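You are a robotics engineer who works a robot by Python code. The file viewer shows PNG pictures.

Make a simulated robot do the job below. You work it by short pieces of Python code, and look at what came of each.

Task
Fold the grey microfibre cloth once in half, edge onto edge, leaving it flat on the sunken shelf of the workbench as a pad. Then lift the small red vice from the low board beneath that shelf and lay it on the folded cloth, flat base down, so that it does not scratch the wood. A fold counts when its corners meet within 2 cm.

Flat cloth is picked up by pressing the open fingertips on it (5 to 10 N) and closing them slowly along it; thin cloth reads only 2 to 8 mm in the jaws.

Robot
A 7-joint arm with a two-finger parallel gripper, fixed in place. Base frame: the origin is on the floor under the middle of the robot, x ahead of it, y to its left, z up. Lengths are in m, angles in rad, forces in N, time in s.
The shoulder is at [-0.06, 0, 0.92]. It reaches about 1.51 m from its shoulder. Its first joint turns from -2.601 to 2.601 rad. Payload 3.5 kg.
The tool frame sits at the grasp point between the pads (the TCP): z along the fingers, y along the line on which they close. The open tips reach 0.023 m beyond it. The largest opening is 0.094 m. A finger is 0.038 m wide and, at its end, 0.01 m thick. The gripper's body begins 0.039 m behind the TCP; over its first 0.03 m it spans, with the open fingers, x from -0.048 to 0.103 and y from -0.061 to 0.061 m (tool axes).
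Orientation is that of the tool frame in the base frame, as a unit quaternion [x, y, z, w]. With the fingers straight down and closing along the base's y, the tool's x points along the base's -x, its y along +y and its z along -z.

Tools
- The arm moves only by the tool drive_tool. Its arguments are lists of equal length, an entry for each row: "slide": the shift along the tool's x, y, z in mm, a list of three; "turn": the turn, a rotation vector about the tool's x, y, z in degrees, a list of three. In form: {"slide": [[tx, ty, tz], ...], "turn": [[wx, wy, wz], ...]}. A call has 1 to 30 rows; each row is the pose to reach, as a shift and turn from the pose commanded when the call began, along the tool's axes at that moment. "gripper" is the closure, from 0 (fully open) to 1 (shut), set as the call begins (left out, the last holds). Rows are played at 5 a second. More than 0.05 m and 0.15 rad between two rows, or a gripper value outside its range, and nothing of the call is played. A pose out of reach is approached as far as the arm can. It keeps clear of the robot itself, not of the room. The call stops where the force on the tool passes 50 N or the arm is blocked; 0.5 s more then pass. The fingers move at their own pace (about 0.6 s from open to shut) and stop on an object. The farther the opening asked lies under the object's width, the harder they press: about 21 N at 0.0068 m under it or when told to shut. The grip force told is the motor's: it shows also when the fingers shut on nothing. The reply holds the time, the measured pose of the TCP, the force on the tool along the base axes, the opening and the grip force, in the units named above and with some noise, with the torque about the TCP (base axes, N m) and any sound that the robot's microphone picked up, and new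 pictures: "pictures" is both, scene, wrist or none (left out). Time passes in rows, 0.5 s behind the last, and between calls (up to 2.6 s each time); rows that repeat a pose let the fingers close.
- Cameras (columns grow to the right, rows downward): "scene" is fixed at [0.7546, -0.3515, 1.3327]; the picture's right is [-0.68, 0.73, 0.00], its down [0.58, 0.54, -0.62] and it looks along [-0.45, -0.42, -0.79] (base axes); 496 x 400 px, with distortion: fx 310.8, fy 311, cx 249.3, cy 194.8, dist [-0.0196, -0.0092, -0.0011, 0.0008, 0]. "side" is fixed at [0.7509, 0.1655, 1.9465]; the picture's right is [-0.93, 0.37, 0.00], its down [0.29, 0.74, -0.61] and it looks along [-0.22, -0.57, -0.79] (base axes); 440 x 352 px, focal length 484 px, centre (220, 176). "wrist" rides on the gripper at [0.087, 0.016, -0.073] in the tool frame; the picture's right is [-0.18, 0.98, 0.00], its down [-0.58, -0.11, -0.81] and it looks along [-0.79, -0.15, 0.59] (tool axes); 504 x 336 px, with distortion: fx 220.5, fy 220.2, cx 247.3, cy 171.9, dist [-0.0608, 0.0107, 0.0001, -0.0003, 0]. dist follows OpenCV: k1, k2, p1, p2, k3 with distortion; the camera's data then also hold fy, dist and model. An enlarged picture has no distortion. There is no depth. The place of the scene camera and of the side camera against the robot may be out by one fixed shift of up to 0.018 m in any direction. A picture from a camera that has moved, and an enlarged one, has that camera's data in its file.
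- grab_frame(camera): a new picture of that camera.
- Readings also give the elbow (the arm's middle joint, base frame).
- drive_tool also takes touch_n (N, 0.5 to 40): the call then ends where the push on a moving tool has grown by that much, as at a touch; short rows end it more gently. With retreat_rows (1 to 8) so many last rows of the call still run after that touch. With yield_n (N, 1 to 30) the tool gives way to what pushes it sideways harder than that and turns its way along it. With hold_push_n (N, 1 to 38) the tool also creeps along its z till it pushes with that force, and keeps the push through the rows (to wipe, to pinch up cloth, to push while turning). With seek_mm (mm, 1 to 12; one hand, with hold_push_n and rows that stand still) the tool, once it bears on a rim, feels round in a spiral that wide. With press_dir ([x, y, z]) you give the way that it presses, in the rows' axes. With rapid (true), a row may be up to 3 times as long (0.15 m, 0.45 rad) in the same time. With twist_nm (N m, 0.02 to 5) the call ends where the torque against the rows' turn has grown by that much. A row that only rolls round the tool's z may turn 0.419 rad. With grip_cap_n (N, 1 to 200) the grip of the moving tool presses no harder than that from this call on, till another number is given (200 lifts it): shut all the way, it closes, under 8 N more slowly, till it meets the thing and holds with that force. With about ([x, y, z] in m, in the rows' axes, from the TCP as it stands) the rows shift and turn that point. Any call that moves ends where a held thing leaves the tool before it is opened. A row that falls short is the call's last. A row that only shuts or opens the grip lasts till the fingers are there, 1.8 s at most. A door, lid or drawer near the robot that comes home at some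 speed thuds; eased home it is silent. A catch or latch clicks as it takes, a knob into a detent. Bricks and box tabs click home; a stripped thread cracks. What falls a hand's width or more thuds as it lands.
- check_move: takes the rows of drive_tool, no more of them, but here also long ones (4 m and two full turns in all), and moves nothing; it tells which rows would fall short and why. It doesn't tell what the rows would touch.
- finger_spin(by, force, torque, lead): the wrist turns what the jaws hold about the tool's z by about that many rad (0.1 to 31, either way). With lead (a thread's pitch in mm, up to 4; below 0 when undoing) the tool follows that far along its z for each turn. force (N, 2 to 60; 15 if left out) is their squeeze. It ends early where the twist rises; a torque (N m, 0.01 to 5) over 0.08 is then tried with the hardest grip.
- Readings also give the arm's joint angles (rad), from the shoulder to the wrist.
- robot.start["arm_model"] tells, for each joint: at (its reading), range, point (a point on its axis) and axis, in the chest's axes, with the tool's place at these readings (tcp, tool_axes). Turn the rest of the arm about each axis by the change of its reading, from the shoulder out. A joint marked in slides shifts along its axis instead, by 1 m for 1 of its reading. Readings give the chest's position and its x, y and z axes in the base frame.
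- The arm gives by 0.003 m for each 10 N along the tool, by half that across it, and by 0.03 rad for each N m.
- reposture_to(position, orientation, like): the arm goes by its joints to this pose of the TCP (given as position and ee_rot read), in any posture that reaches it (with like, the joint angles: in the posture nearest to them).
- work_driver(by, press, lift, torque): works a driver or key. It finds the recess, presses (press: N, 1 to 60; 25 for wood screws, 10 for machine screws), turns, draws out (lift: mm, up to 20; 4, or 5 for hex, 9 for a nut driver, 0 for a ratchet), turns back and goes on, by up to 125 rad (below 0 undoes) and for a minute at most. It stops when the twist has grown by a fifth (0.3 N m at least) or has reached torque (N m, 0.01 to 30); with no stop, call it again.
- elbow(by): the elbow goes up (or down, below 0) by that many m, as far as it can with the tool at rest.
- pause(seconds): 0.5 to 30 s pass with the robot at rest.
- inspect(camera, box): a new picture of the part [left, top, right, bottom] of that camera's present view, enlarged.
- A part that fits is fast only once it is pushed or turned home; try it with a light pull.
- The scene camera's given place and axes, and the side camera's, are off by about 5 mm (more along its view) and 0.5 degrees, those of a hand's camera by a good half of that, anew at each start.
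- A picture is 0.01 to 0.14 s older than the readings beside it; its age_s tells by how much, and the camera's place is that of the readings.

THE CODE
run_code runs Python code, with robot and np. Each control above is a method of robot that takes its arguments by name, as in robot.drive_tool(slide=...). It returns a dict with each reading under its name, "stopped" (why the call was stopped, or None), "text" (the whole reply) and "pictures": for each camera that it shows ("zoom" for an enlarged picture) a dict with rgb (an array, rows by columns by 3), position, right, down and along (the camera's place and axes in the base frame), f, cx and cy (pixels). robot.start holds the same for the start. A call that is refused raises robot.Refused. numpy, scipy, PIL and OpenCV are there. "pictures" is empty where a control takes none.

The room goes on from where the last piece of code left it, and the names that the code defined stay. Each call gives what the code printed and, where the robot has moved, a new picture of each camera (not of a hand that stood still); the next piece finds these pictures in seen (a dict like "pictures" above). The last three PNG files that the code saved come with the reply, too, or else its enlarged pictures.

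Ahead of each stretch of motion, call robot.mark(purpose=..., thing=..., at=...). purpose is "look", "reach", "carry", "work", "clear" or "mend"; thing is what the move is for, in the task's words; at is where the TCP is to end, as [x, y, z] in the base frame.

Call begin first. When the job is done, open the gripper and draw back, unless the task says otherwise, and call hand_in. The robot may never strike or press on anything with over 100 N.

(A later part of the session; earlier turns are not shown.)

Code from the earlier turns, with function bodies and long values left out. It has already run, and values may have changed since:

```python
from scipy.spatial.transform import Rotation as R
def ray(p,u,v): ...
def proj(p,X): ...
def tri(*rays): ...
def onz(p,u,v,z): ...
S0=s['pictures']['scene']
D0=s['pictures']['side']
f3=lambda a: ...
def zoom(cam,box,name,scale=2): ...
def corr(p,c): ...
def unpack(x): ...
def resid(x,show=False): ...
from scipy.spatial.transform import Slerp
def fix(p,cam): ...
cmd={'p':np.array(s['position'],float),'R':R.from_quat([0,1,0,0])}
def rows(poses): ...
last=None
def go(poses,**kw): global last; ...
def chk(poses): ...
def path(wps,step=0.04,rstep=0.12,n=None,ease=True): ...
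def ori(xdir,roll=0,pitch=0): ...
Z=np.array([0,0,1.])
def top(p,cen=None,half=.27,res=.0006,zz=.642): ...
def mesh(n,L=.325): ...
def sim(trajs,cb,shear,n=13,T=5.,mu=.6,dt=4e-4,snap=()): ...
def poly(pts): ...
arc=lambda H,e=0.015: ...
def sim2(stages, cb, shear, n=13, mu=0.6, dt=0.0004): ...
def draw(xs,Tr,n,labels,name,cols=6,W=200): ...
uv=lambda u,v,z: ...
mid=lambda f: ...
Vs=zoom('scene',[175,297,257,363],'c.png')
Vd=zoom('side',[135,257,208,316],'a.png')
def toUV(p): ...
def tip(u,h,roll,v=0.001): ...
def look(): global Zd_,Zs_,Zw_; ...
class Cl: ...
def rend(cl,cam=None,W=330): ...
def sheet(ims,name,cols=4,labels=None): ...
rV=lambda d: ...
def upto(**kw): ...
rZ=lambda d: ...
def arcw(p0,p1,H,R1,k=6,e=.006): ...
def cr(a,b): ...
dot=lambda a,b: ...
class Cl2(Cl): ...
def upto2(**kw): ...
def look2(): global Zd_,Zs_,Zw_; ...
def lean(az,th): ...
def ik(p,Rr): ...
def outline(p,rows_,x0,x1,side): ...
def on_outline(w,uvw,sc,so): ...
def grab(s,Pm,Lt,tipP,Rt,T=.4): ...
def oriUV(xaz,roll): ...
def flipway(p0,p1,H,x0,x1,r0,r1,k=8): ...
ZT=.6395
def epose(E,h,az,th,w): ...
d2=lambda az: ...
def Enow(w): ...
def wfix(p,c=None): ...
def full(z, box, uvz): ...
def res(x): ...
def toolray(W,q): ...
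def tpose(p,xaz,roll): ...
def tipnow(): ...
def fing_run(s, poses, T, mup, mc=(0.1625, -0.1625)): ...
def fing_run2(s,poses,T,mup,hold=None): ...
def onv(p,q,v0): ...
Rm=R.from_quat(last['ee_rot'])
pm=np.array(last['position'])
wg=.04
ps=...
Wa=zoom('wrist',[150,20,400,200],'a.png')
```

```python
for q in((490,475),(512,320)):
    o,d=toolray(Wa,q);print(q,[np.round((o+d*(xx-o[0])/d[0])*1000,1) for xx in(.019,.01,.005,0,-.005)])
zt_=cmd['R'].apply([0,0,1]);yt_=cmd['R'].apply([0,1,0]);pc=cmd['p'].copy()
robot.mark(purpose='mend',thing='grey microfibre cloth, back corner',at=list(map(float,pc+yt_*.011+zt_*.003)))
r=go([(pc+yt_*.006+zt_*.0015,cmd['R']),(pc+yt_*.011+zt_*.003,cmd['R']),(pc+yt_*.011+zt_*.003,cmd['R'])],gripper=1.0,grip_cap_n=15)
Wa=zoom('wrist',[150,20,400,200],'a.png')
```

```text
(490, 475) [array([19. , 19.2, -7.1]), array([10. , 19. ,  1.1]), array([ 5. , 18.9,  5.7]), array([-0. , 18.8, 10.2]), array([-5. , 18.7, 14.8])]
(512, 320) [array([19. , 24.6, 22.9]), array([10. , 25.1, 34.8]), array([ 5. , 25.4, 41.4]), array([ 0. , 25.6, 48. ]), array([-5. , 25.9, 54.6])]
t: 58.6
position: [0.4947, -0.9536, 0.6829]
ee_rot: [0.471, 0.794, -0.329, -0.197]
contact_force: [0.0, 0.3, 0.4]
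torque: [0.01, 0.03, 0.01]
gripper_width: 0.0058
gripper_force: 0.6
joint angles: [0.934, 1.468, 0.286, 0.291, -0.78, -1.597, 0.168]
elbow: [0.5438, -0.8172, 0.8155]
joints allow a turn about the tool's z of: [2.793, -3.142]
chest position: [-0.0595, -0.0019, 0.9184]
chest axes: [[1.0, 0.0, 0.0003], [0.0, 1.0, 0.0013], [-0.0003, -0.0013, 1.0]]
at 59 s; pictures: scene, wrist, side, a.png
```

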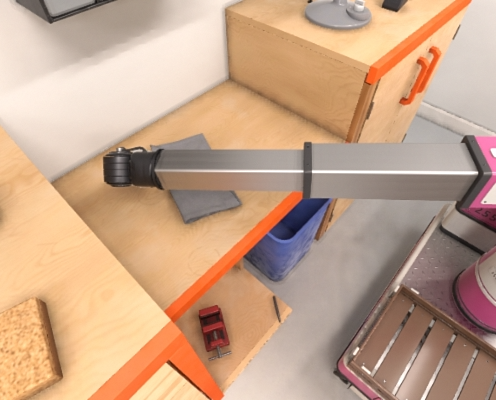

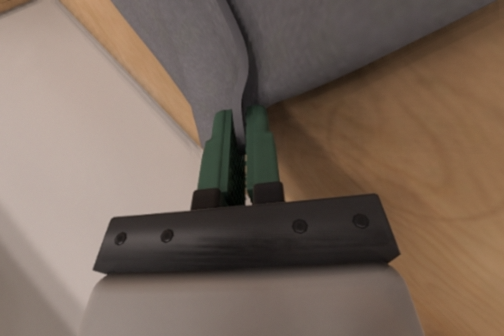

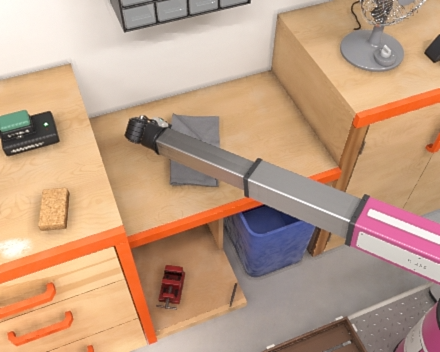

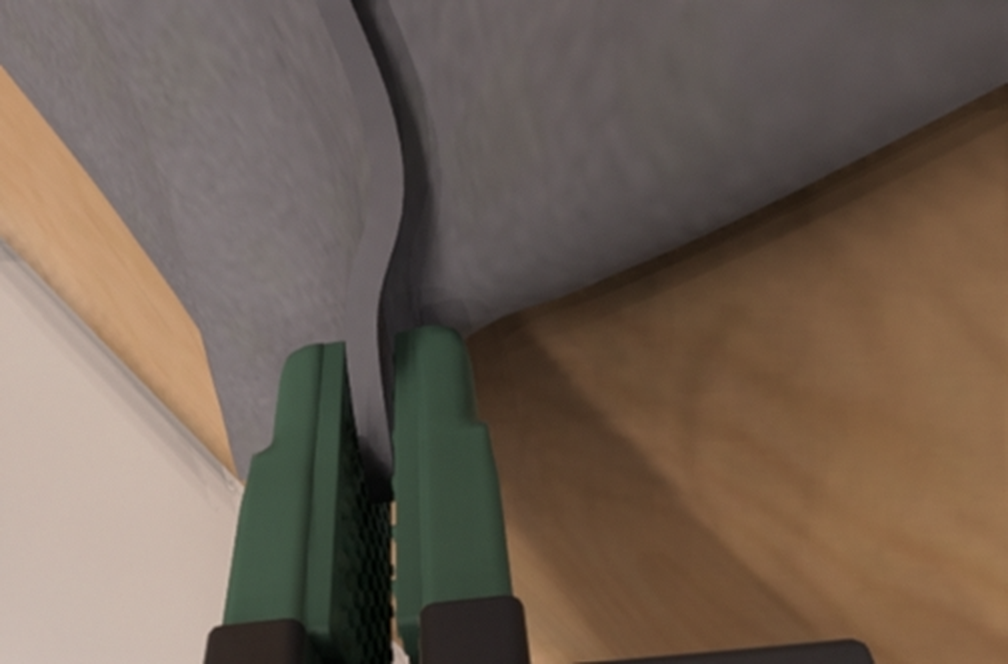

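```python
r=robot.pause(seconds=.5);print(r['gripper_width'],r['gripper_force'])
print('BR',toUV(onz(fix(seen['scene'],'scene'),202.4,133,.643)))
print('organiser',tri(ray(fix(S0,'scene'),51,23),ray(fix(D0,'side'),124.6,31)))
p0=tipnow();print(p0);p1=np.array([-.134,-.142,.017])
w=flipway(p0,p1,.05,140,130,45,-42,k=10)
way=[tpose(*q) for q in w[:8]];way[-1]=tpose(w[7][0],131,-34)
ps=path(way,step=.016,rstep=.11);chk(ps+[tpose(p1,130,-42)]);print(len(ps),w[7])
for q in(ps[len(ps)//2],ps[-1],tpose(p1,130,-42)):
    wv,d,j6=ik(*q);a_=wv-[-.06,0,.92];e_=np.array([.043,-.617]);print(wv,j6,'arm to cabinet edge',abs(a_[0]*e_[1]-a_[1]*e_[0])/np.linalg.norm(a_[:2]))
```

```text
0.003 14.8
BR [-0.1462 -0.1564  0.643 ]
organiser (array([ 0.5669, -1.0312,  1.0782]), [0.0002078293164156877, 0.0002078293164158155])
[ 0.0235 -0.0405  0.0237]
every row is in reach
18 (array([-0.119 , -0.1323,  0.047 ]), np.float64(132.0), np.float64(-24.60000000000001))
[ 0.3877 -0.979   0.9083] 89.3828667085722 arm to cabinet edge 0.21747280422623677
[ 0.2112 -1.0314  0.8517] 89.73974158434042 arm to cabinet edge 0.11530954059536422
[ 0.1727 -1.04    0.8049] 89.4786068405237 arm to cabinet edge 0.09276450513587631
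at 59 s; pictures: scene, wrist, side
```

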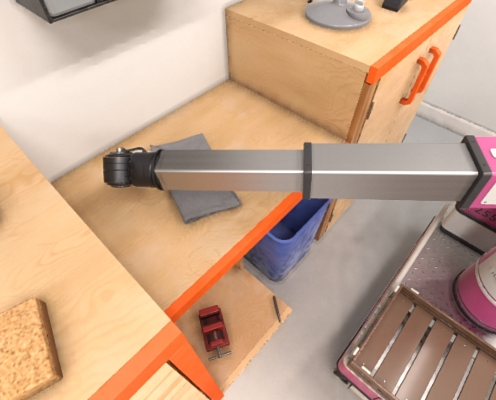

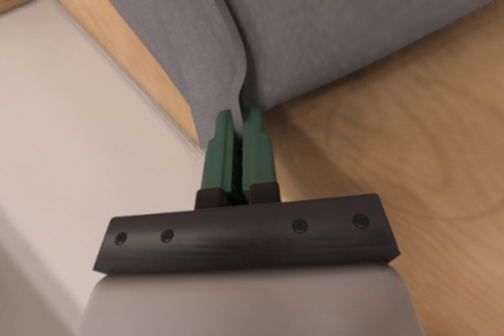

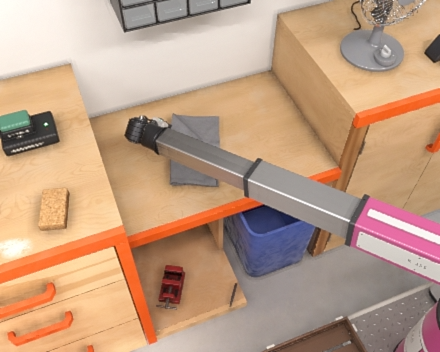

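```python
robot.mark(purpose='work',thing='grey microfibre cloth, back corner',at=list(map(float,tpose(p1,130,-42)[0])))
r=go(ps)
look2();Wa=zoom('wrist',[60,0,420,215],'c.png')
```

```text
t: 63.9
position: [0.3024, -0.9993, 0.7094]
ee_rot: [0.55, 0.782, 0.24, 0.168]
contact_force: [-0.9, 0.0, 0.6]
torque: [0.0, 0.04, -0.02]
gripper_width: 0.003
gripper_force: 12.4
joint angles: [1.312, 1.508, 0.262, 0.267, 0.593, -1.566, -0.108]
elbow: [0.1844, -0.9327, 0.8604]
joints allow a turn about the tool's z of: [2.967, -2.793]
chest position: [-0.0597, -0.0021, 0.9184]
chest axes: [[1.0, 0.0, 0.0005], [0.0, 1.0, 0.0015], [-0.0005, -0.0015, 1.0]]
at 64 s; pictures: scene, wrist, side, a.png, b.png, c.png
```

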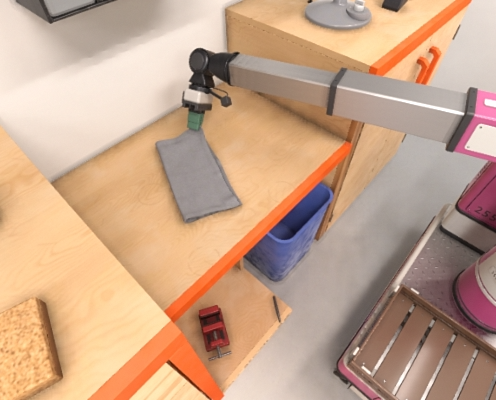

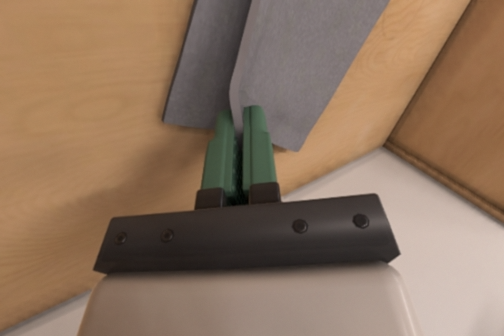

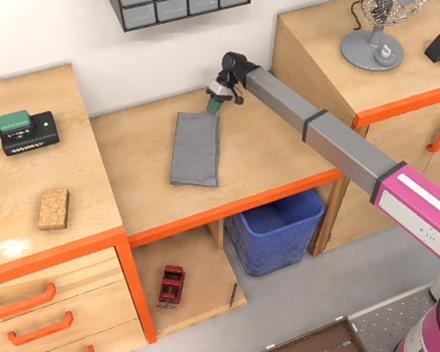

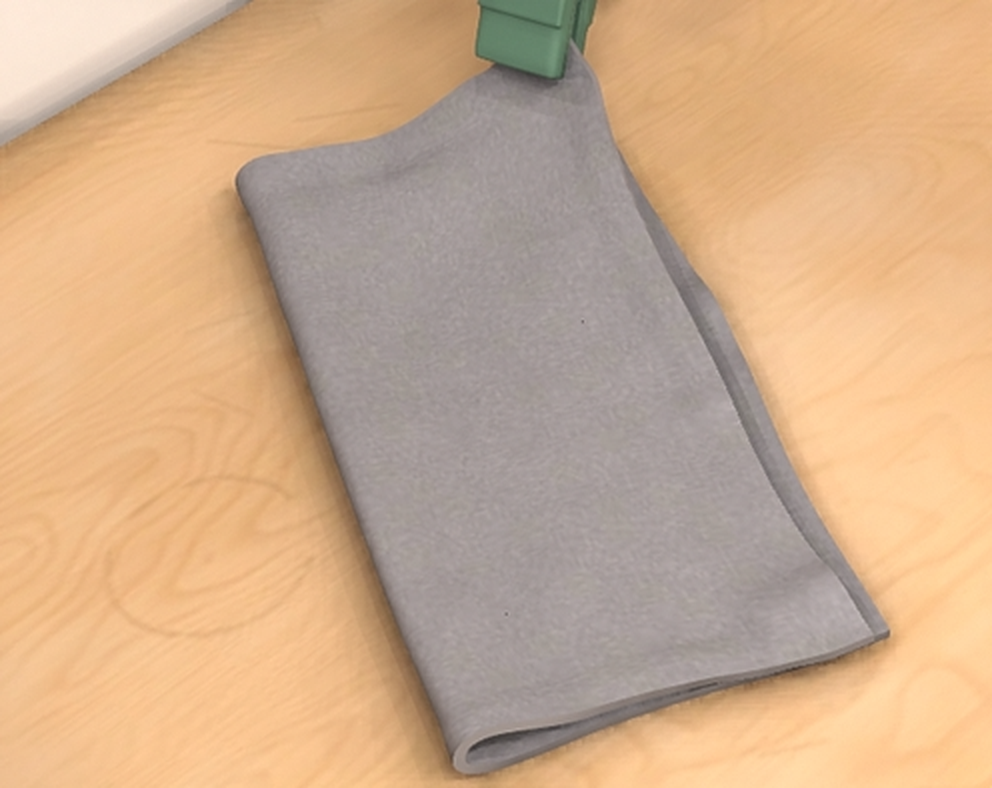

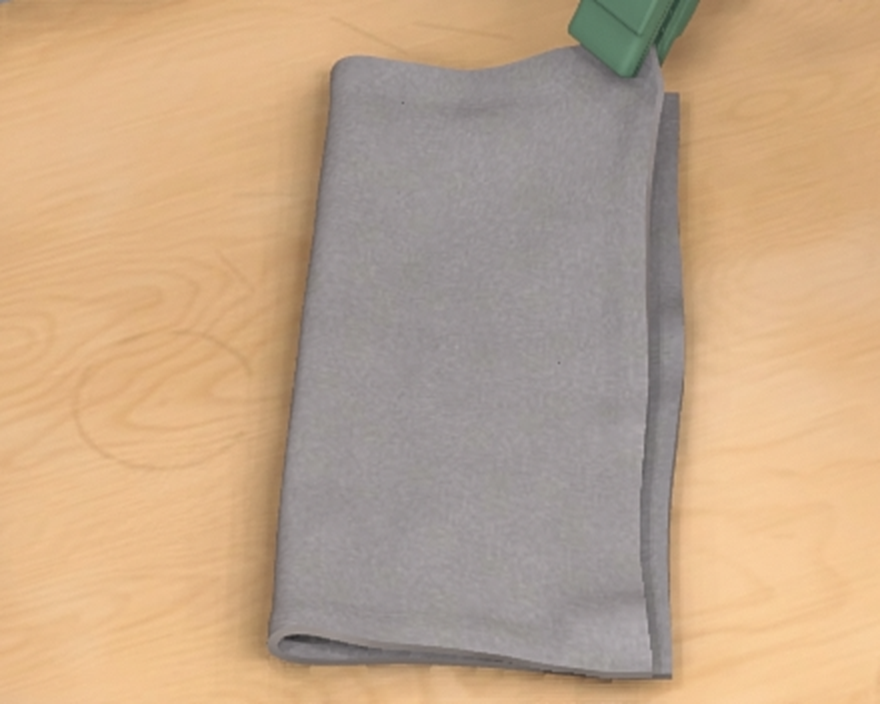

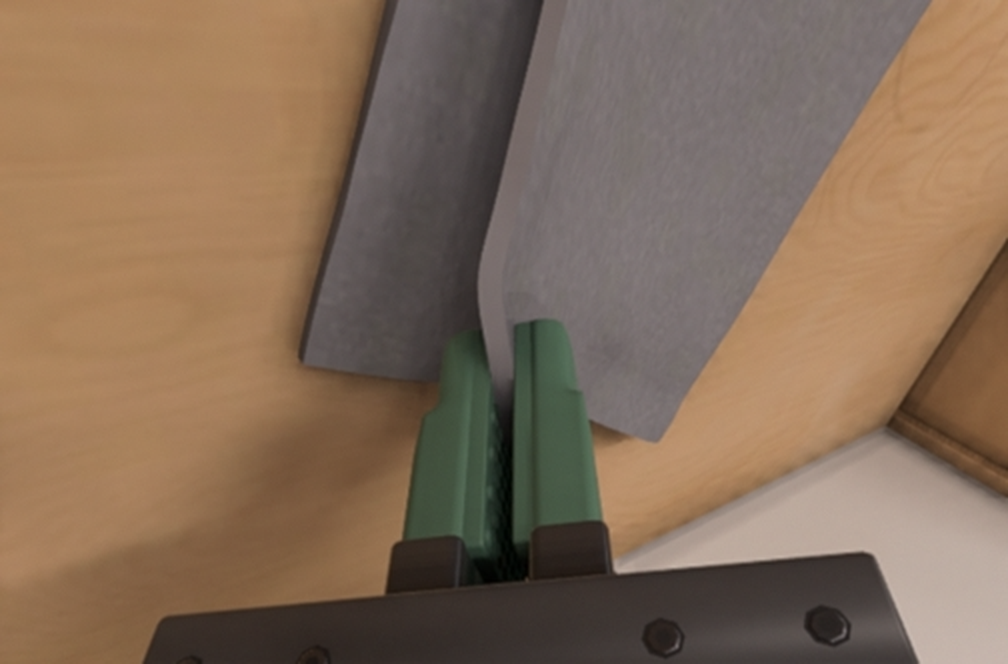

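```python
print('BR',toUV(onz(Zd_,679,93,.643)),'crease back',toUV(onz(Zs_,237,185,.65)))
p1=np.array([-.128,-.146,.017])
r=go(path([tpose((-.125,-.141,.031),130,-39),tpose(p1,130,-42)],n=4))
look2();Wa=zoom('wrist',[60,0,420,215],'c.png')
```

```text
BR [-0.1465 -0.1567  0.643 ] crease back [ 0.0105 -0.1625  0.65  ]
t: 65.2
position: [0.2854, -1.0094, 0.6767]
ee_rot: [0.544, 0.758, 0.292, 0.209]
contact_force: [-0.6, 0.0, 0.5]
torque: [-0.04, 0.06, -0.02]
gripper_width: 0.003
gripper_force: 12.9
joint angles: [1.347, 1.466, 0.265, 0.272, 0.728, -1.562, -0.147]
elbow: [0.1561, -0.9493, 0.8203]
joints allow a turn about the tool's z of: [3.142, -2.793]
chest position: [-0.0597, -0.0022, 0.9184]
chest axes: [[1.0, 0.0001, 0.0006], [-0.0001, 1.0, 0.0016], [-0.0006, -0.0016, 1.0]]
at 65 s; pictures: scene, wrist, side, a.png, b.png, c.png
```

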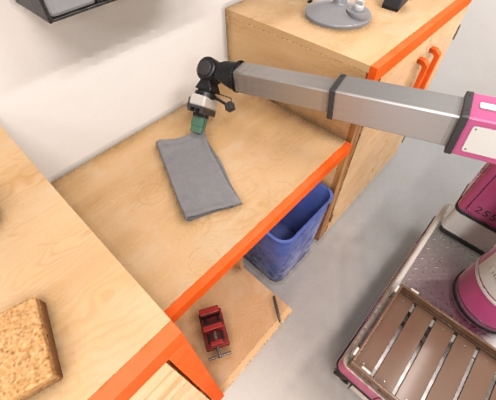

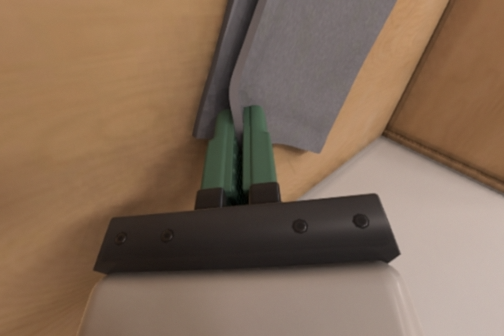

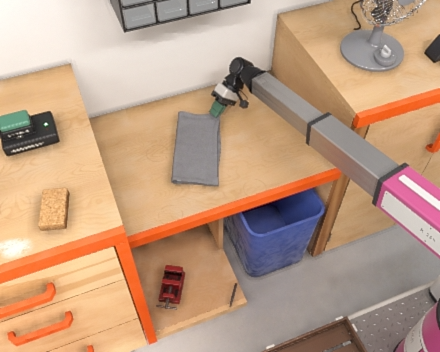

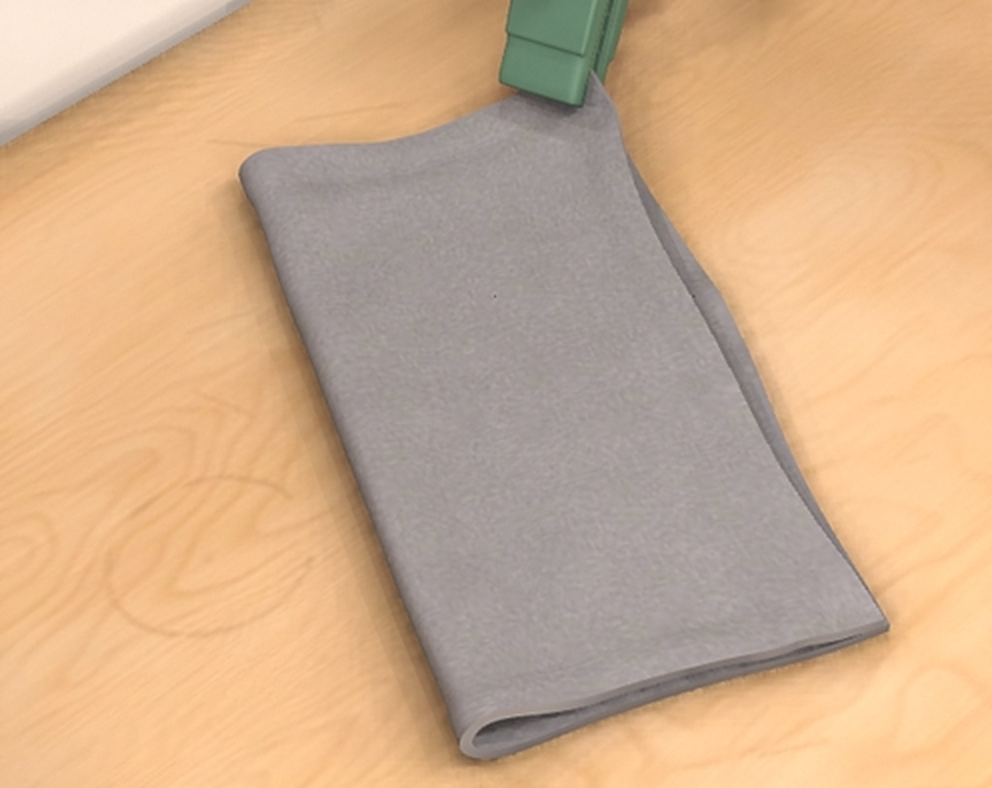

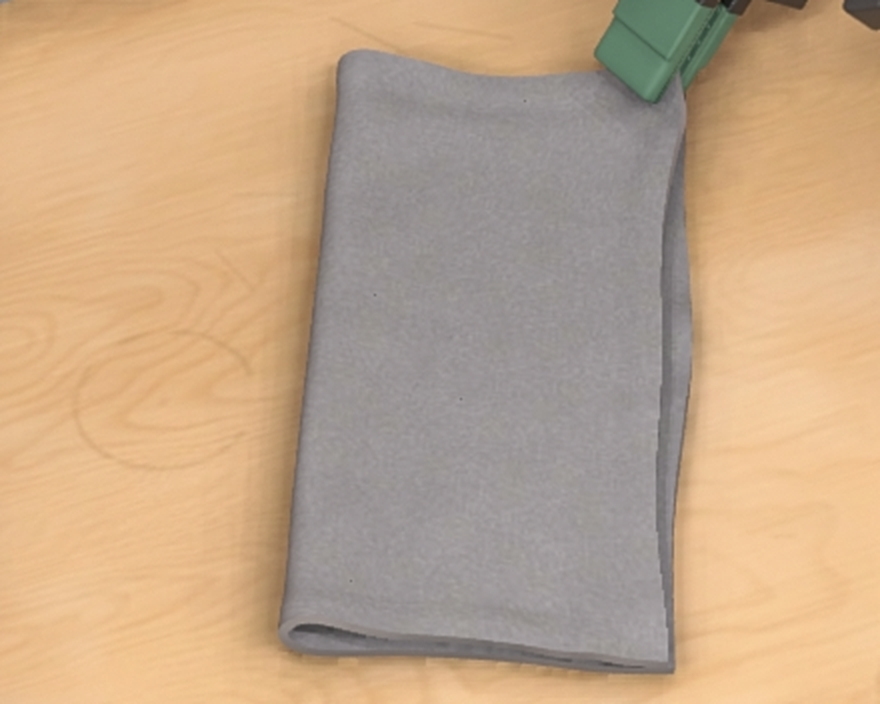

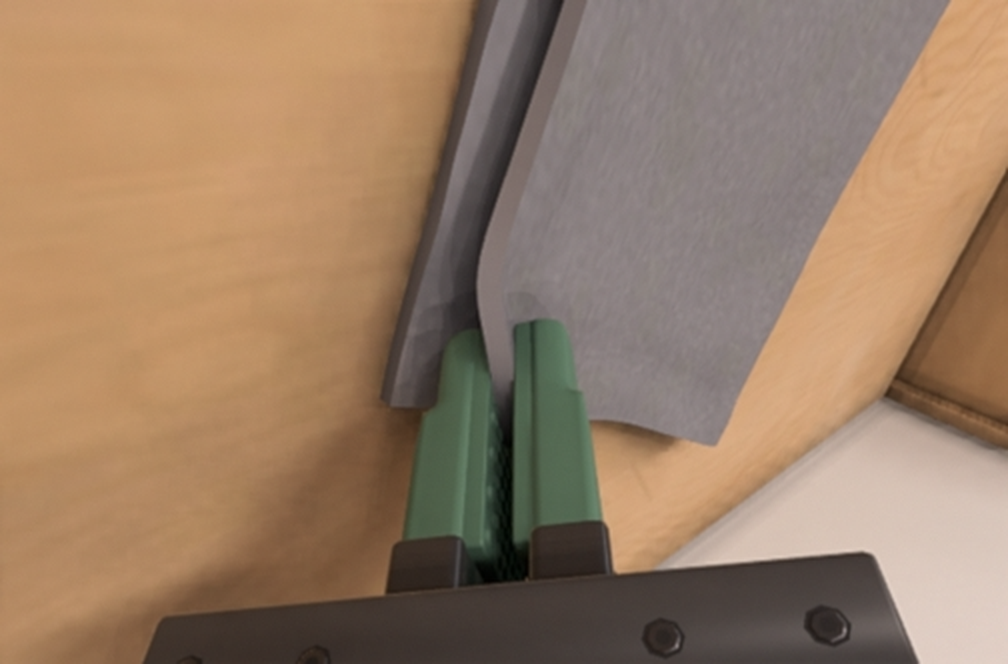

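```python
print('BR',toUV(onz(wfix(Wa),390,406,.644)))
vs=fix(Vs,'scene');vd=fix(Vd,'side')
VP={'plateF_L':((311,238),(353,160)),'plateF_R':((541,167),(566,184)),'plateM_L':((331,341),(334,243)),'plateM_R':((565,264),(547,267)),'T_L':((408,746),(257,582)),'T_R':((679,654),(502,614)),'screw':((549,716),(376,612)),
'base_nL_bot':((391,654),(287,531)),'base_nR_bot':((659,562),(536,562)),'base_fR_top':((548,130),(602,177)),'jawF_bR':((516,93),(575,120)),'jawF_bL':((298,160),(371,96)),'jawM_nL':((352,418),(327,305)),'jawM_nR':((580,340),(537,329)),'nut_fL':((432,532),(343,432)),'nut_fR':((570,490),(472,446))}
VX={}
for k,(a_,b_) in VP.items():
    X,e=tri(ray(vs,*a_),ray(vd,*b_));VX[k]=X;print(k,X,np.round(e,4))
for a_,b_ in(('plateF_L','plateF_R'),('plateM_L','plateM_R'),('base_nL_bot','base_nR_bot'),('T_L','T_R'),('base_nR_bot','base_fR_top')):
    d=VX[a_]-VX[b_];print(a_,b_,np.linalg.norm(d[:2]),np.degrees(np.arctan2(d[1],d[0])))
```

```text
BR [-0.1486 -0.1584  0.644 ]
plateF_L [ 0.6315 -0.7068  0.1974] [0.0002 0.0002]
plateF_R [ 0.5699 -0.6701  0.2023] [0.0008 0.0008]
plateM_L [ 0.6469 -0.6797  0.1993] [0.0006 0.0006]
plateM_R [ 0.5852 -0.6436  0.2044] [0.0005 0.0005]
T_L [ 0.7033 -0.5879  0.1762] [0.0001 0.0001]
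T_R [ 0.6342 -0.5482  0.1783] [0.0002 0.0002]
screw [ 0.6709 -0.564   0.1773] [0.0001 0.0001]
base_nL_bot [ 0.6882 -0.6181  0.1369] [0.0004 0.0004]
base_nR_bot [ 0.6159 -0.5777  0.1372] [0.0006 0.0006]
base_fR_top [ 0.5532 -0.6895  0.1583] [0.0008 0.0008]
jawF_bR [ 0.559  -0.6935  0.1972] [0.0007 0.0007]
jawF_bL [ 0.6187 -0.7277  0.1961] [0.0002 0.0002]
jawM_nL [ 0.6564 -0.6587  0.201 ] [0.0013 0.0013]
jawM_nR [ 0.5957 -0.626   0.1999] [0.0014 0.0014]
nut_fL [ 0.6622 -0.6219  0.1865] [0.0006 0.0006]
nut_fR [ 0.6263 -0.6001  0.1903] [0.0004 0.0004]
plateF_L plateF_R 0.07170623900810896 -30.769543756741825
plateM_L plateM_R 0.0714597774407361 -30.34790611603763
base_nL_bot base_nR_bot 0.08279982110332762 -29.179555712087932
T_L T_R 0.07968430639124667 -29.9382202736598
base_nR_bot base_fR_top 0.12818699903808548 60.72842543921587
at 65 s; pictures: none, as the robot has not moved
```

```python
endp=tpose((-.125,-.10,.095),115,-22)
robot.mark(purpose='clear',thing='grey microfibre cloth, back corner',at=list(map(float,endp[0])))
zt_=cmd['R'].apply([0,0,1])
ps=[(cmd['p']+Z*.001,cmd['R']),(cmd['p']+Z*.002,cmd['R'])]+path([(cmd['p']-zt_*.032,cmd['R']),tpose((-.143,-.15,.075),125,-33),endp],step=.02,rstep=.1);chk(ps)
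r=go(ps,gripper=0.79,grip_cap_n=200)
look2()
```

```text
every row is in reach
t: 68.2
position: [0.3105, -0.9648, 0.7599]
ee_rot: [0.671, 0.716, 0.14, 0.131]
contact_force: [-0.3, 0.3, 0.6]
torque: [-0.01, -0.02, 0.03]
gripper_width: 0.02
gripper_force: 0.1
joint angles: [1.264, 1.573, 0.234, 0.239, 0.375, -1.48, 0.227]
elbow: [0.2192, -0.8721, 0.9195]
joints allow a turn about the tool's z of: [2.793, -3.142]
chest position: [-0.0597, -0.002, 0.9184]
chest axes: [[1.0, -0.0002, 0.0005], [0.0002, 1.0, 0.0014], [-0.0005, -0.0014, 1.0]]
at 68 s; pictures: scene, wrist, side, a.png, b.png
```

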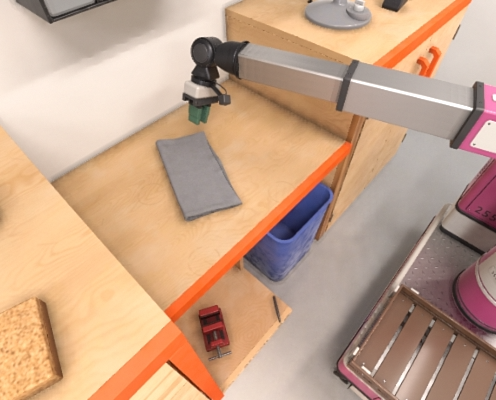

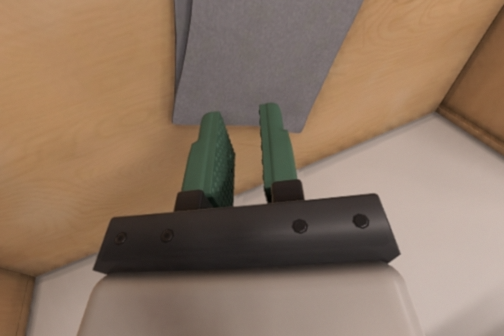

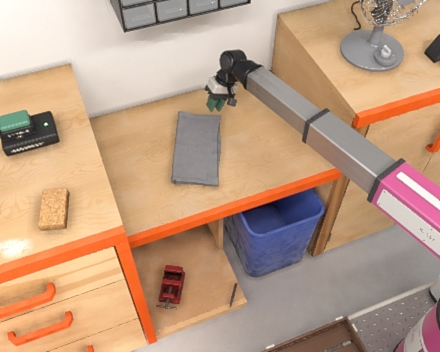

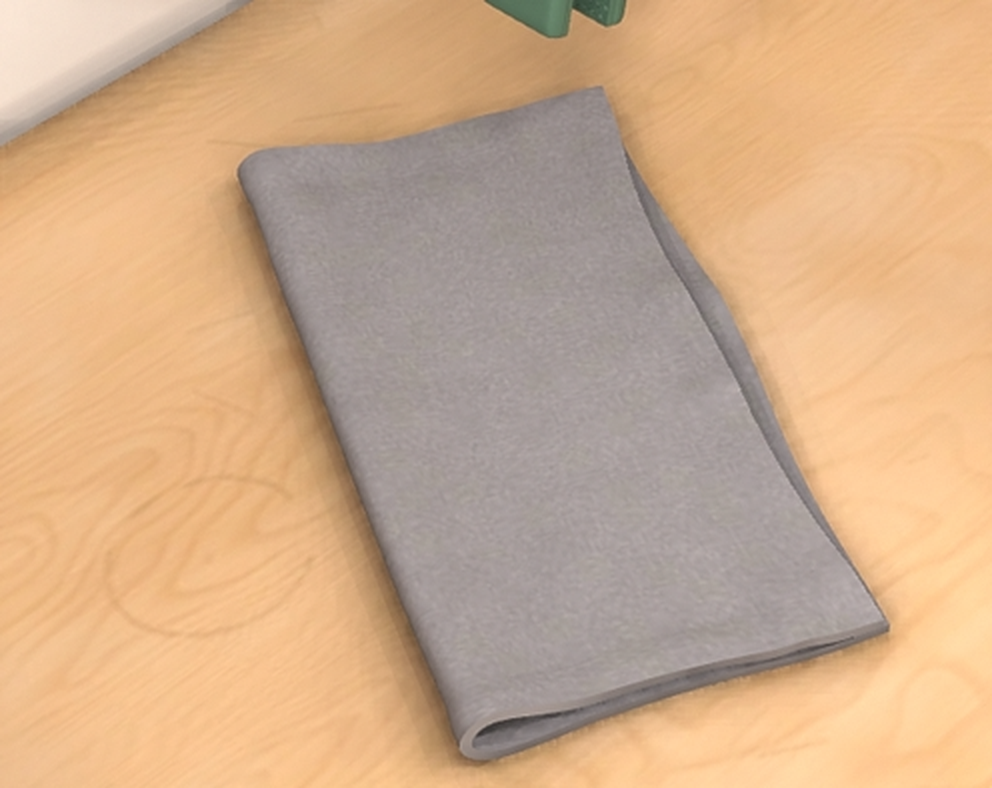

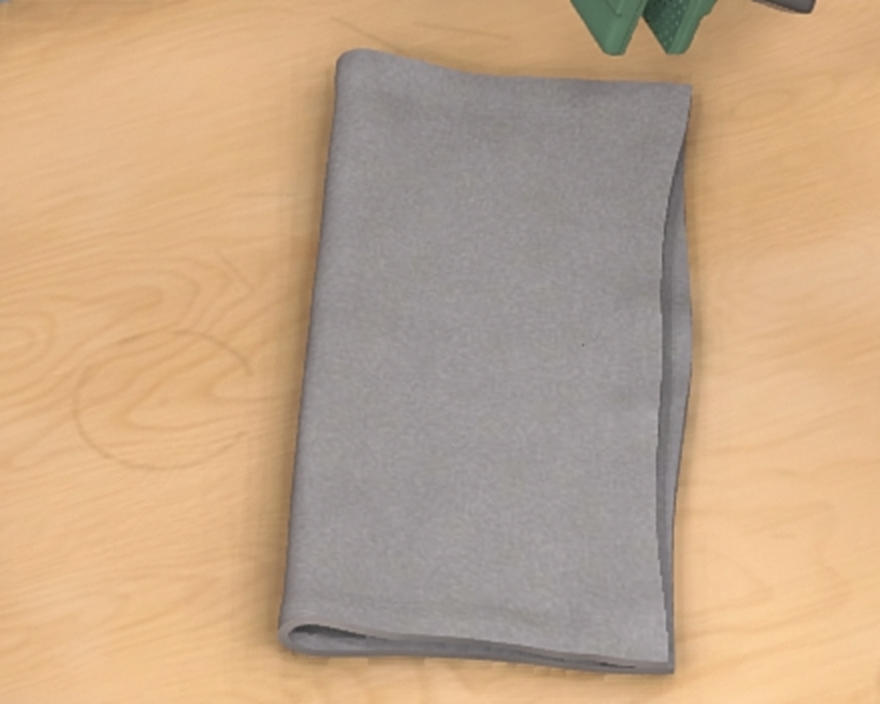

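```python
print('BL',toUV(onz(Zd_,692,86,.647)),'FL',toUV(onz(Zd_,668,659,.647)),'FR',toUV(onz(Zd_,675,668,.643)))
PADs,PADd=Zs_,Zd_
BOX={'shelf':([-.017,-1.18,.598],[.736,-.615,.641]),'left':([.736,-1.18,0],[1.8,-.488,.901]),'right':([-.8,-1.18,0],[-.017,-.615,.901]),'board':([.37,-1.1,.1],[.736,-.49,.152])}
def bd(Pn,b):
    lo,hi=np.array(b[0]),np.array(b[1]);return np.linalg.norm(np.maximum(np.maximum(lo-Pn,Pn-hi),0),axis=1)
gx=lambda xs,ys,zs:np.array([(a,b,c) for a in xs for b in ys for c in zs])
HAND=np.r_[gx([-.019,.019],[-.06,.06],[.023,-.01,-.039]),gx([-.048,0,.03],[-.061,0,.061],[-.039,-.07,-.1]),gx([.07,.103],[0,.032],[-.055,-.09]),gx([-.07],[-.03,.03],[-.07,-.12])]
def clear(ps,extra=None):
    out={k:9 for k in BOX}
    for p,Rr in ps:
        w,_,_=ik(p,Rr);arm=np.array([-.06,0,.92])+np.outer(np.linspace(0,1,40),w-[-.06,0,.92]);H=p+Rr.apply(HAND if extra is None else np.r_[HAND,extra]);nk=p+np.outer([-.1,-.135],Rr.apply([0,0,1]))
        for k,b in BOX.items():out[k]=min(out[k],bd(arm,b).min()-.06,bd(H,b).min(),bd(nk,b).min()-.045)
    return {k:round(v,3) for k,v in out.items()}
AX=np.array([np.cos(np.radians(60)),np.sin(np.radians(60)),0]);RV=ori(AX)
Rmid=Slerp([0,1],R.concatenate([cmd['R'],RV]))
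way=[(np.array([.41,-.70,.765]),Rmid(.75)),(np.array([.50,-.51,.70]),RV),(np.array([.545,-.485,.52]),RV),(np.array([.59,-.515,.36]),RV),(np.array([.622,-.585,.29]),RV)]
ps=path(way,step=.043,rstep=.1);print(len(ps),clear(ps));chk(ps)
```

```text
BL [-0.1524 -0.1572  0.647 ] FL [-0.1404  0.163   0.647 ] FR [-0.1432  0.1645  0.643 ]
25 {'shelf': np.float64(0.053), 'left': np.float64(0.035), 'right': np.float64(0.093), 'board': np.float64(0.115)}
every row is in reach
at 68 s; pictures: scene, wrist, side
```

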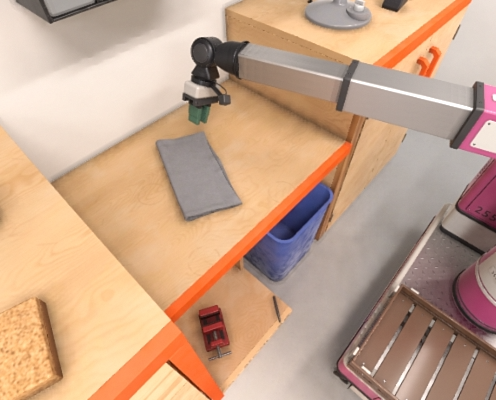

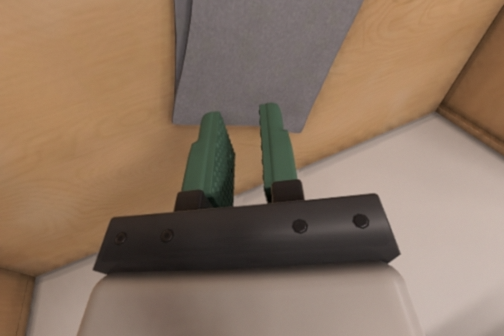

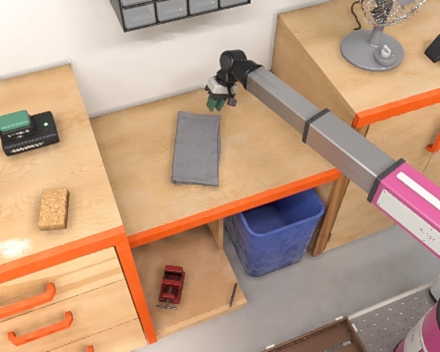

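```python
robot.mark(purpose='reach',thing='small red vice',at=[.621,-.652,.187])
r=go(ps,gripper=0.0)
Wa=zoom('wrist',[130,20,400,215],'a.png')
```

```text
t: 74.2
position: [0.6224, -0.5853, 0.2905]
ee_rot: [0.867, 0.499, 0.001, 0.001]
contact_force: [0.3, -0.7, 0.7]
torque: [-0.01, 0.01, -0.02]
gripper_width: 0.0941
gripper_force: 0.1
joint angles: [0.709, 1.101, 0.232, 0.236, 0.0, -1.098, 1.388]
elbow: [0.5531, -0.5273, 0.5095]
joints allow a turn about the tool's z of: [1.571, -4.363]
chest position: [-0.0595, -0.0014, 0.9184]
chest axes: [[1.0, 0.0, 0.0003], [0.0, 1.0, 0.0008], [-0.0003, -0.0008, 1.0]]
at 74 s; pictures: scene, wrist, side, a.png
```

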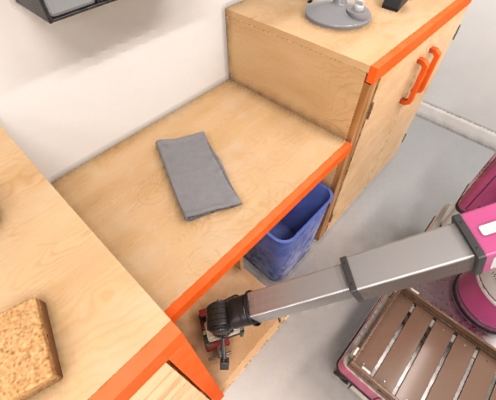

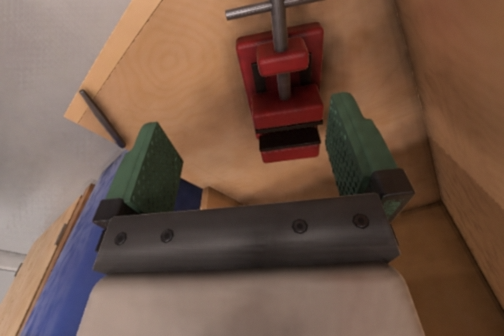

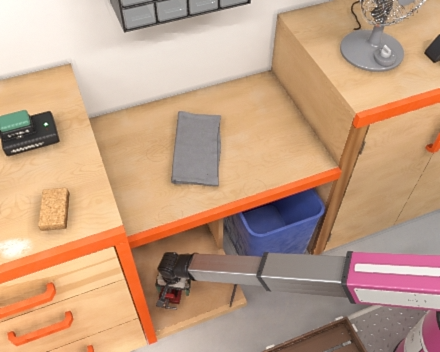

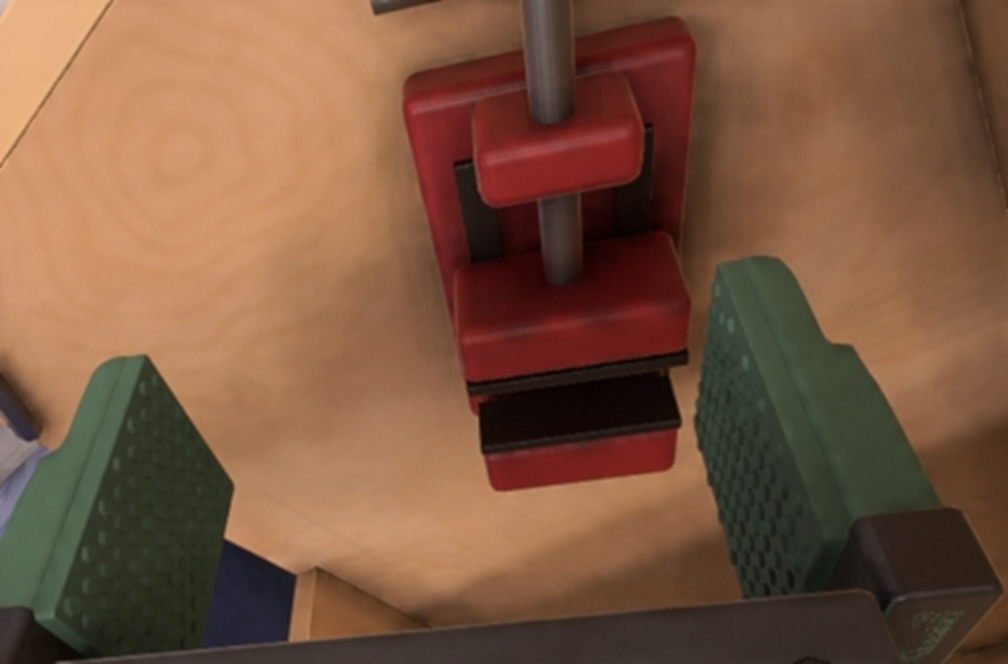

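```python
W9=wfix(Wa);WP={'plateF_L':(680,427),'plateF_R':(482,454),'plateM_L':(689,362),'plateM_R':(468,394)}
for k,q in WP.items():
    X,e=tri(ray(vs,*VP[k][0]),ray(vd,*VP[k][1]),ray(W9,*q));VX[k]=X;print(k,X,np.round(e,4))
for k,a_,b_,q in(('base_nL_top',(390,636),(289,512),(688,42)),('base_nR_top',(652,546),(533,541),(411,99)),('jawM_nL_bot',(370,450),(333,358),(667,232)),('jawM_nR_bot',(591,378),(541,383),(456,269)),('rail_nL',(408,561),(329,457),(652,125)),('rail_nR',(601,494),(505,479),(455,166))):
    X,e=tri(ray(vs,*a_),ray(vd,*b_),ray(W9,*q));VX[k]=X;print(k,X,np.round(e,4))
Mc=(VX['plateM_L']+VX['plateM_R'])/2;LAT=np.array([AX[1],-AX[0],0])
for k,X in VX.items():print(k,np.round([(X-Mc)@AX,(X-Mc)@LAT,X[2]],4))
print(Mc)
```

```text
plateF_L [ 0.6312 -0.7088  0.1924] [0.0004 0.0005 0.0002]
plateF_R [ 0.5691 -0.6742  0.1926] [0.0015 0.0013 0.0012]
plateM_L [ 0.6466 -0.6817  0.1938] [0.0007 0.0009 0.0003]
plateM_R [ 0.5842 -0.6478  0.1929] [0.0014 0.0013 0.0008]
base_nL_top [ 0.6856 -0.6197  0.1472] [0.0005 0.0001 0.0006]
base_nR_top [ 0.6151 -0.5832  0.1402] [0.0015 0.0011 0.0013]
jawM_nL_bot [ 0.6569 -0.659   0.1608] [0.0003 0.0004 0.0004]
jawM_nR_bot [ 0.5966 -0.6266  0.1585] [0.0011 0.0011 0.0012]
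rail_nL [ 0.6686 -0.6288  0.156 ] [0.0007 0.0004 0.0004]
rail_nR [ 0.6174 -0.601   0.1553] [0.0008 0.0004 0.0011]
plateF_L [-0.0303  0.0357  0.1924]
plateF_R [-0.0313 -0.0353  0.1926]
plateM_L [0.0009 0.0355 0.1938]
plateM_R [-0.0009 -0.0355  0.1929]
T_L [0.1105 0.0377 0.1762]
T_R [ 0.1104 -0.042   0.1783]
screw [ 0.115  -0.0023  0.1773]
base_nL_bot [0.0768 0.0397 0.1369]
base_nR_bot [ 0.0757 -0.0431  0.1372]
base_fR_top [-0.0525 -0.0414  0.1583]
jawF_bR [-0.0531 -0.0345  0.1972]
jawF_bL [-0.0528  0.0344  0.1961]
jawM_nL [0.0258 0.0325 0.201 ]
jawM_nR [ 0.0237 -0.0364  0.1999]
nut_fL [0.0605 0.0191 0.1865]
nut_fR [ 0.0614 -0.0229  0.1903]
base_nL_top [0.0742 0.0382 0.1472]
base_nR_top [ 0.0705 -0.041   0.1402]
jawM_nL_bot [0.0257 0.033  0.1608]
jawM_nR_bot [ 0.0237 -0.0354  0.1585]
rail_nL [0.0578 0.0281 0.156 ]
rail_nR [ 0.0562 -0.0301  0.1553]
[ 0.6154 -0.6648  0.1933]
at 74 s; pictures: none, as the robot has not moved
```

```python
BOX['board']=([.37,-1.1,.1],[.736,-.49,.14])
AX=np.array([np.cos(np.radians(60.6)),np.sin(np.radians(60.6)),0]);RV=ori(AX);G=Mc+AX*.009;G[2]=.182
ps=path([(np.r_[G[:2]+[.0005,.006],.238],RV),(np.r_[G[:2],.215],RV),(G,RV)],step=.018);print(len(ps),clear(ps));chk(ps)
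robot.mark(purpose='reach',thing='small red vice',at=list(map(float,G)))
r=go(ps)
Wa=zoom('wrist',[100,0,420,215],'a.png')
```

```text
10 {'shelf': np.float64(0.058), 'left': np.float64(0.035), 'right': np.float64(0.352), 'board': np.float64(0.019)}
every row is in reach
t: 76.6
position: [0.6204, -0.6585, 0.1809]
ee_rot: [0.865, 0.503, 0.002, 0.002]
contact_force: [0.0, 0.0, -0.3]
torque: [-0.03, -0.04, -0.01]
gripper_width: 0.0941
gripper_force: 0.1
joint angles: [0.768, 1.031, 0.279, 0.283, 0.002, -1.03, 1.318]
elbow: [0.5566, -0.5968, 0.4051]
joints allow a turn about the tool's z of: [1.571, -4.189]
chest position: [-0.0595, -0.0015, 0.9184]
chest axes: [[1.0, 0.0, 0.0003], [0.0, 1.0, 0.0009], [-0.0003, -0.0009, 1.0]]
at 77 s; pictures: scene, wrist, side, a.png
```

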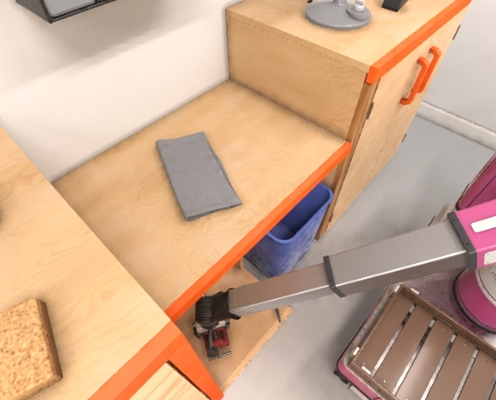

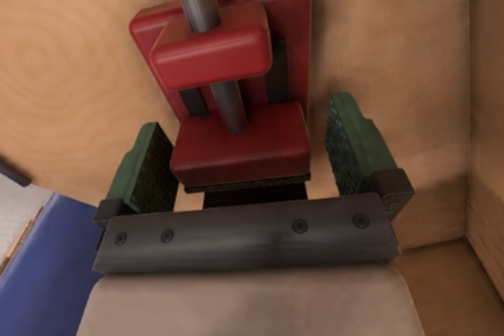

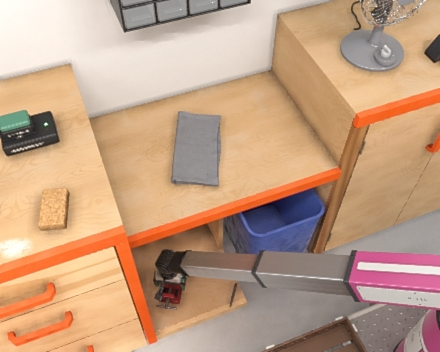

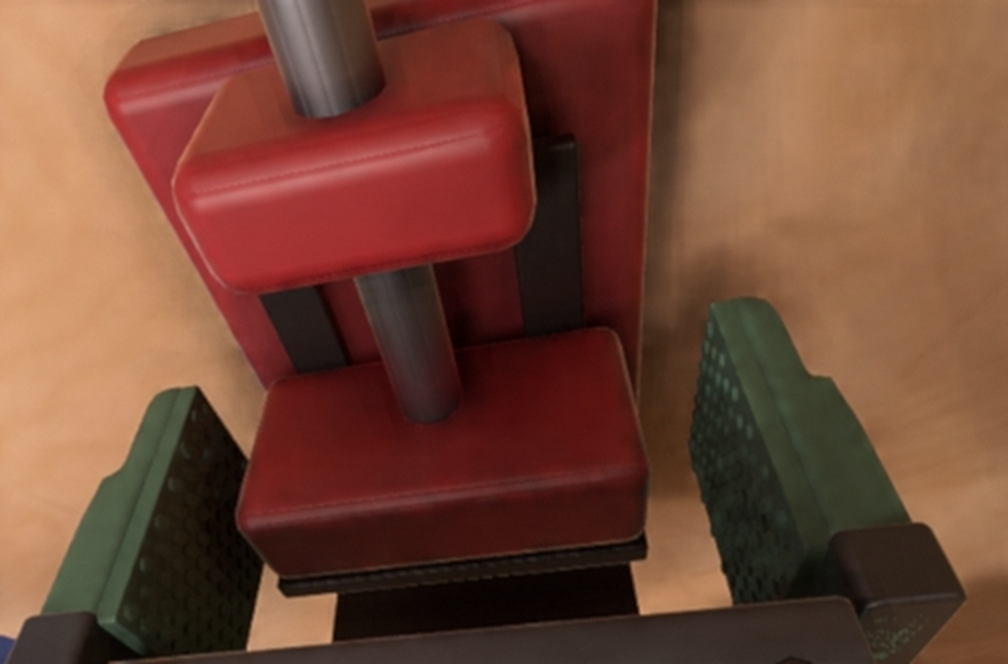

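```python
r=go([(cmd['p'],cmd['R'])]*2,gripper=1.0,grip_cap_n=200)
Wb=zoom('wrist',[100,0,420,215],'a.png')
if 0.064<r['gripper_width']<0.076:
    robot.mark(purpose='carry',thing='small red vice',at=list(map(float,uv(-.072,-.01,.69))))
    r=go([(G+Z*h,RV) for h in(.002,.006,.012,.018,.023,.026)])
    Wa=zoom('wrist',[100,0,420,215],'b.png')
```

```text
t: 77.6
position: [0.6193, -0.6579, 0.1813]
ee_rot: [0.864, 0.503, 0.001, 0.0]
contact_force: [0.2, 0.6, 0.0]
mean force: [-0.83, 0.84, -0.1]
torque: [0.02, 0.03, 0.01]
gripper_width: 0.0716
gripper_force: 21.3
joint angles: [0.77, 1.031, 0.279, 0.283, 0.002, -1.031, 1.316]
elbow: [0.5564, -0.596, 0.4071]
joints allow a turn about the tool's z of: [1.571, -4.189]
chest position: [-0.0594, -0.0016, 0.9184]
chest axes: [[1.0, 0.0, 0.0003], [0.0, 1.0, 0.001], [-0.0003, -0.001, 1.0]]
t: 79.4
position: [0.6195, -0.6583, 0.208]
ee_rot: [0.864, 0.503, 0.0, 0.0]
contact_force: [0.2, -0.1, 0.1]
torque: [0.02, 0.01, 0.04]
gripper_width: 0.0777
gripper_force: 0.2
joint angles: [0.77, 1.052, 0.272, 0.276, 0.002, -1.052, 1.318]
elbow: [0.557, -0.5965, 0.4293]
joints allow a turn about the tool's z of: [1.571, -4.189]
chest position: [-0.0595, -0.0015, 0.9184]
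chest axes: [[1.0, 0.0, 0.0003], [0.0, 1.0, 0.0009], [-0.0003, -0.0009, 1.0]]
at 79 s; pictures: scene, wrist, side, a.png, b.png
```

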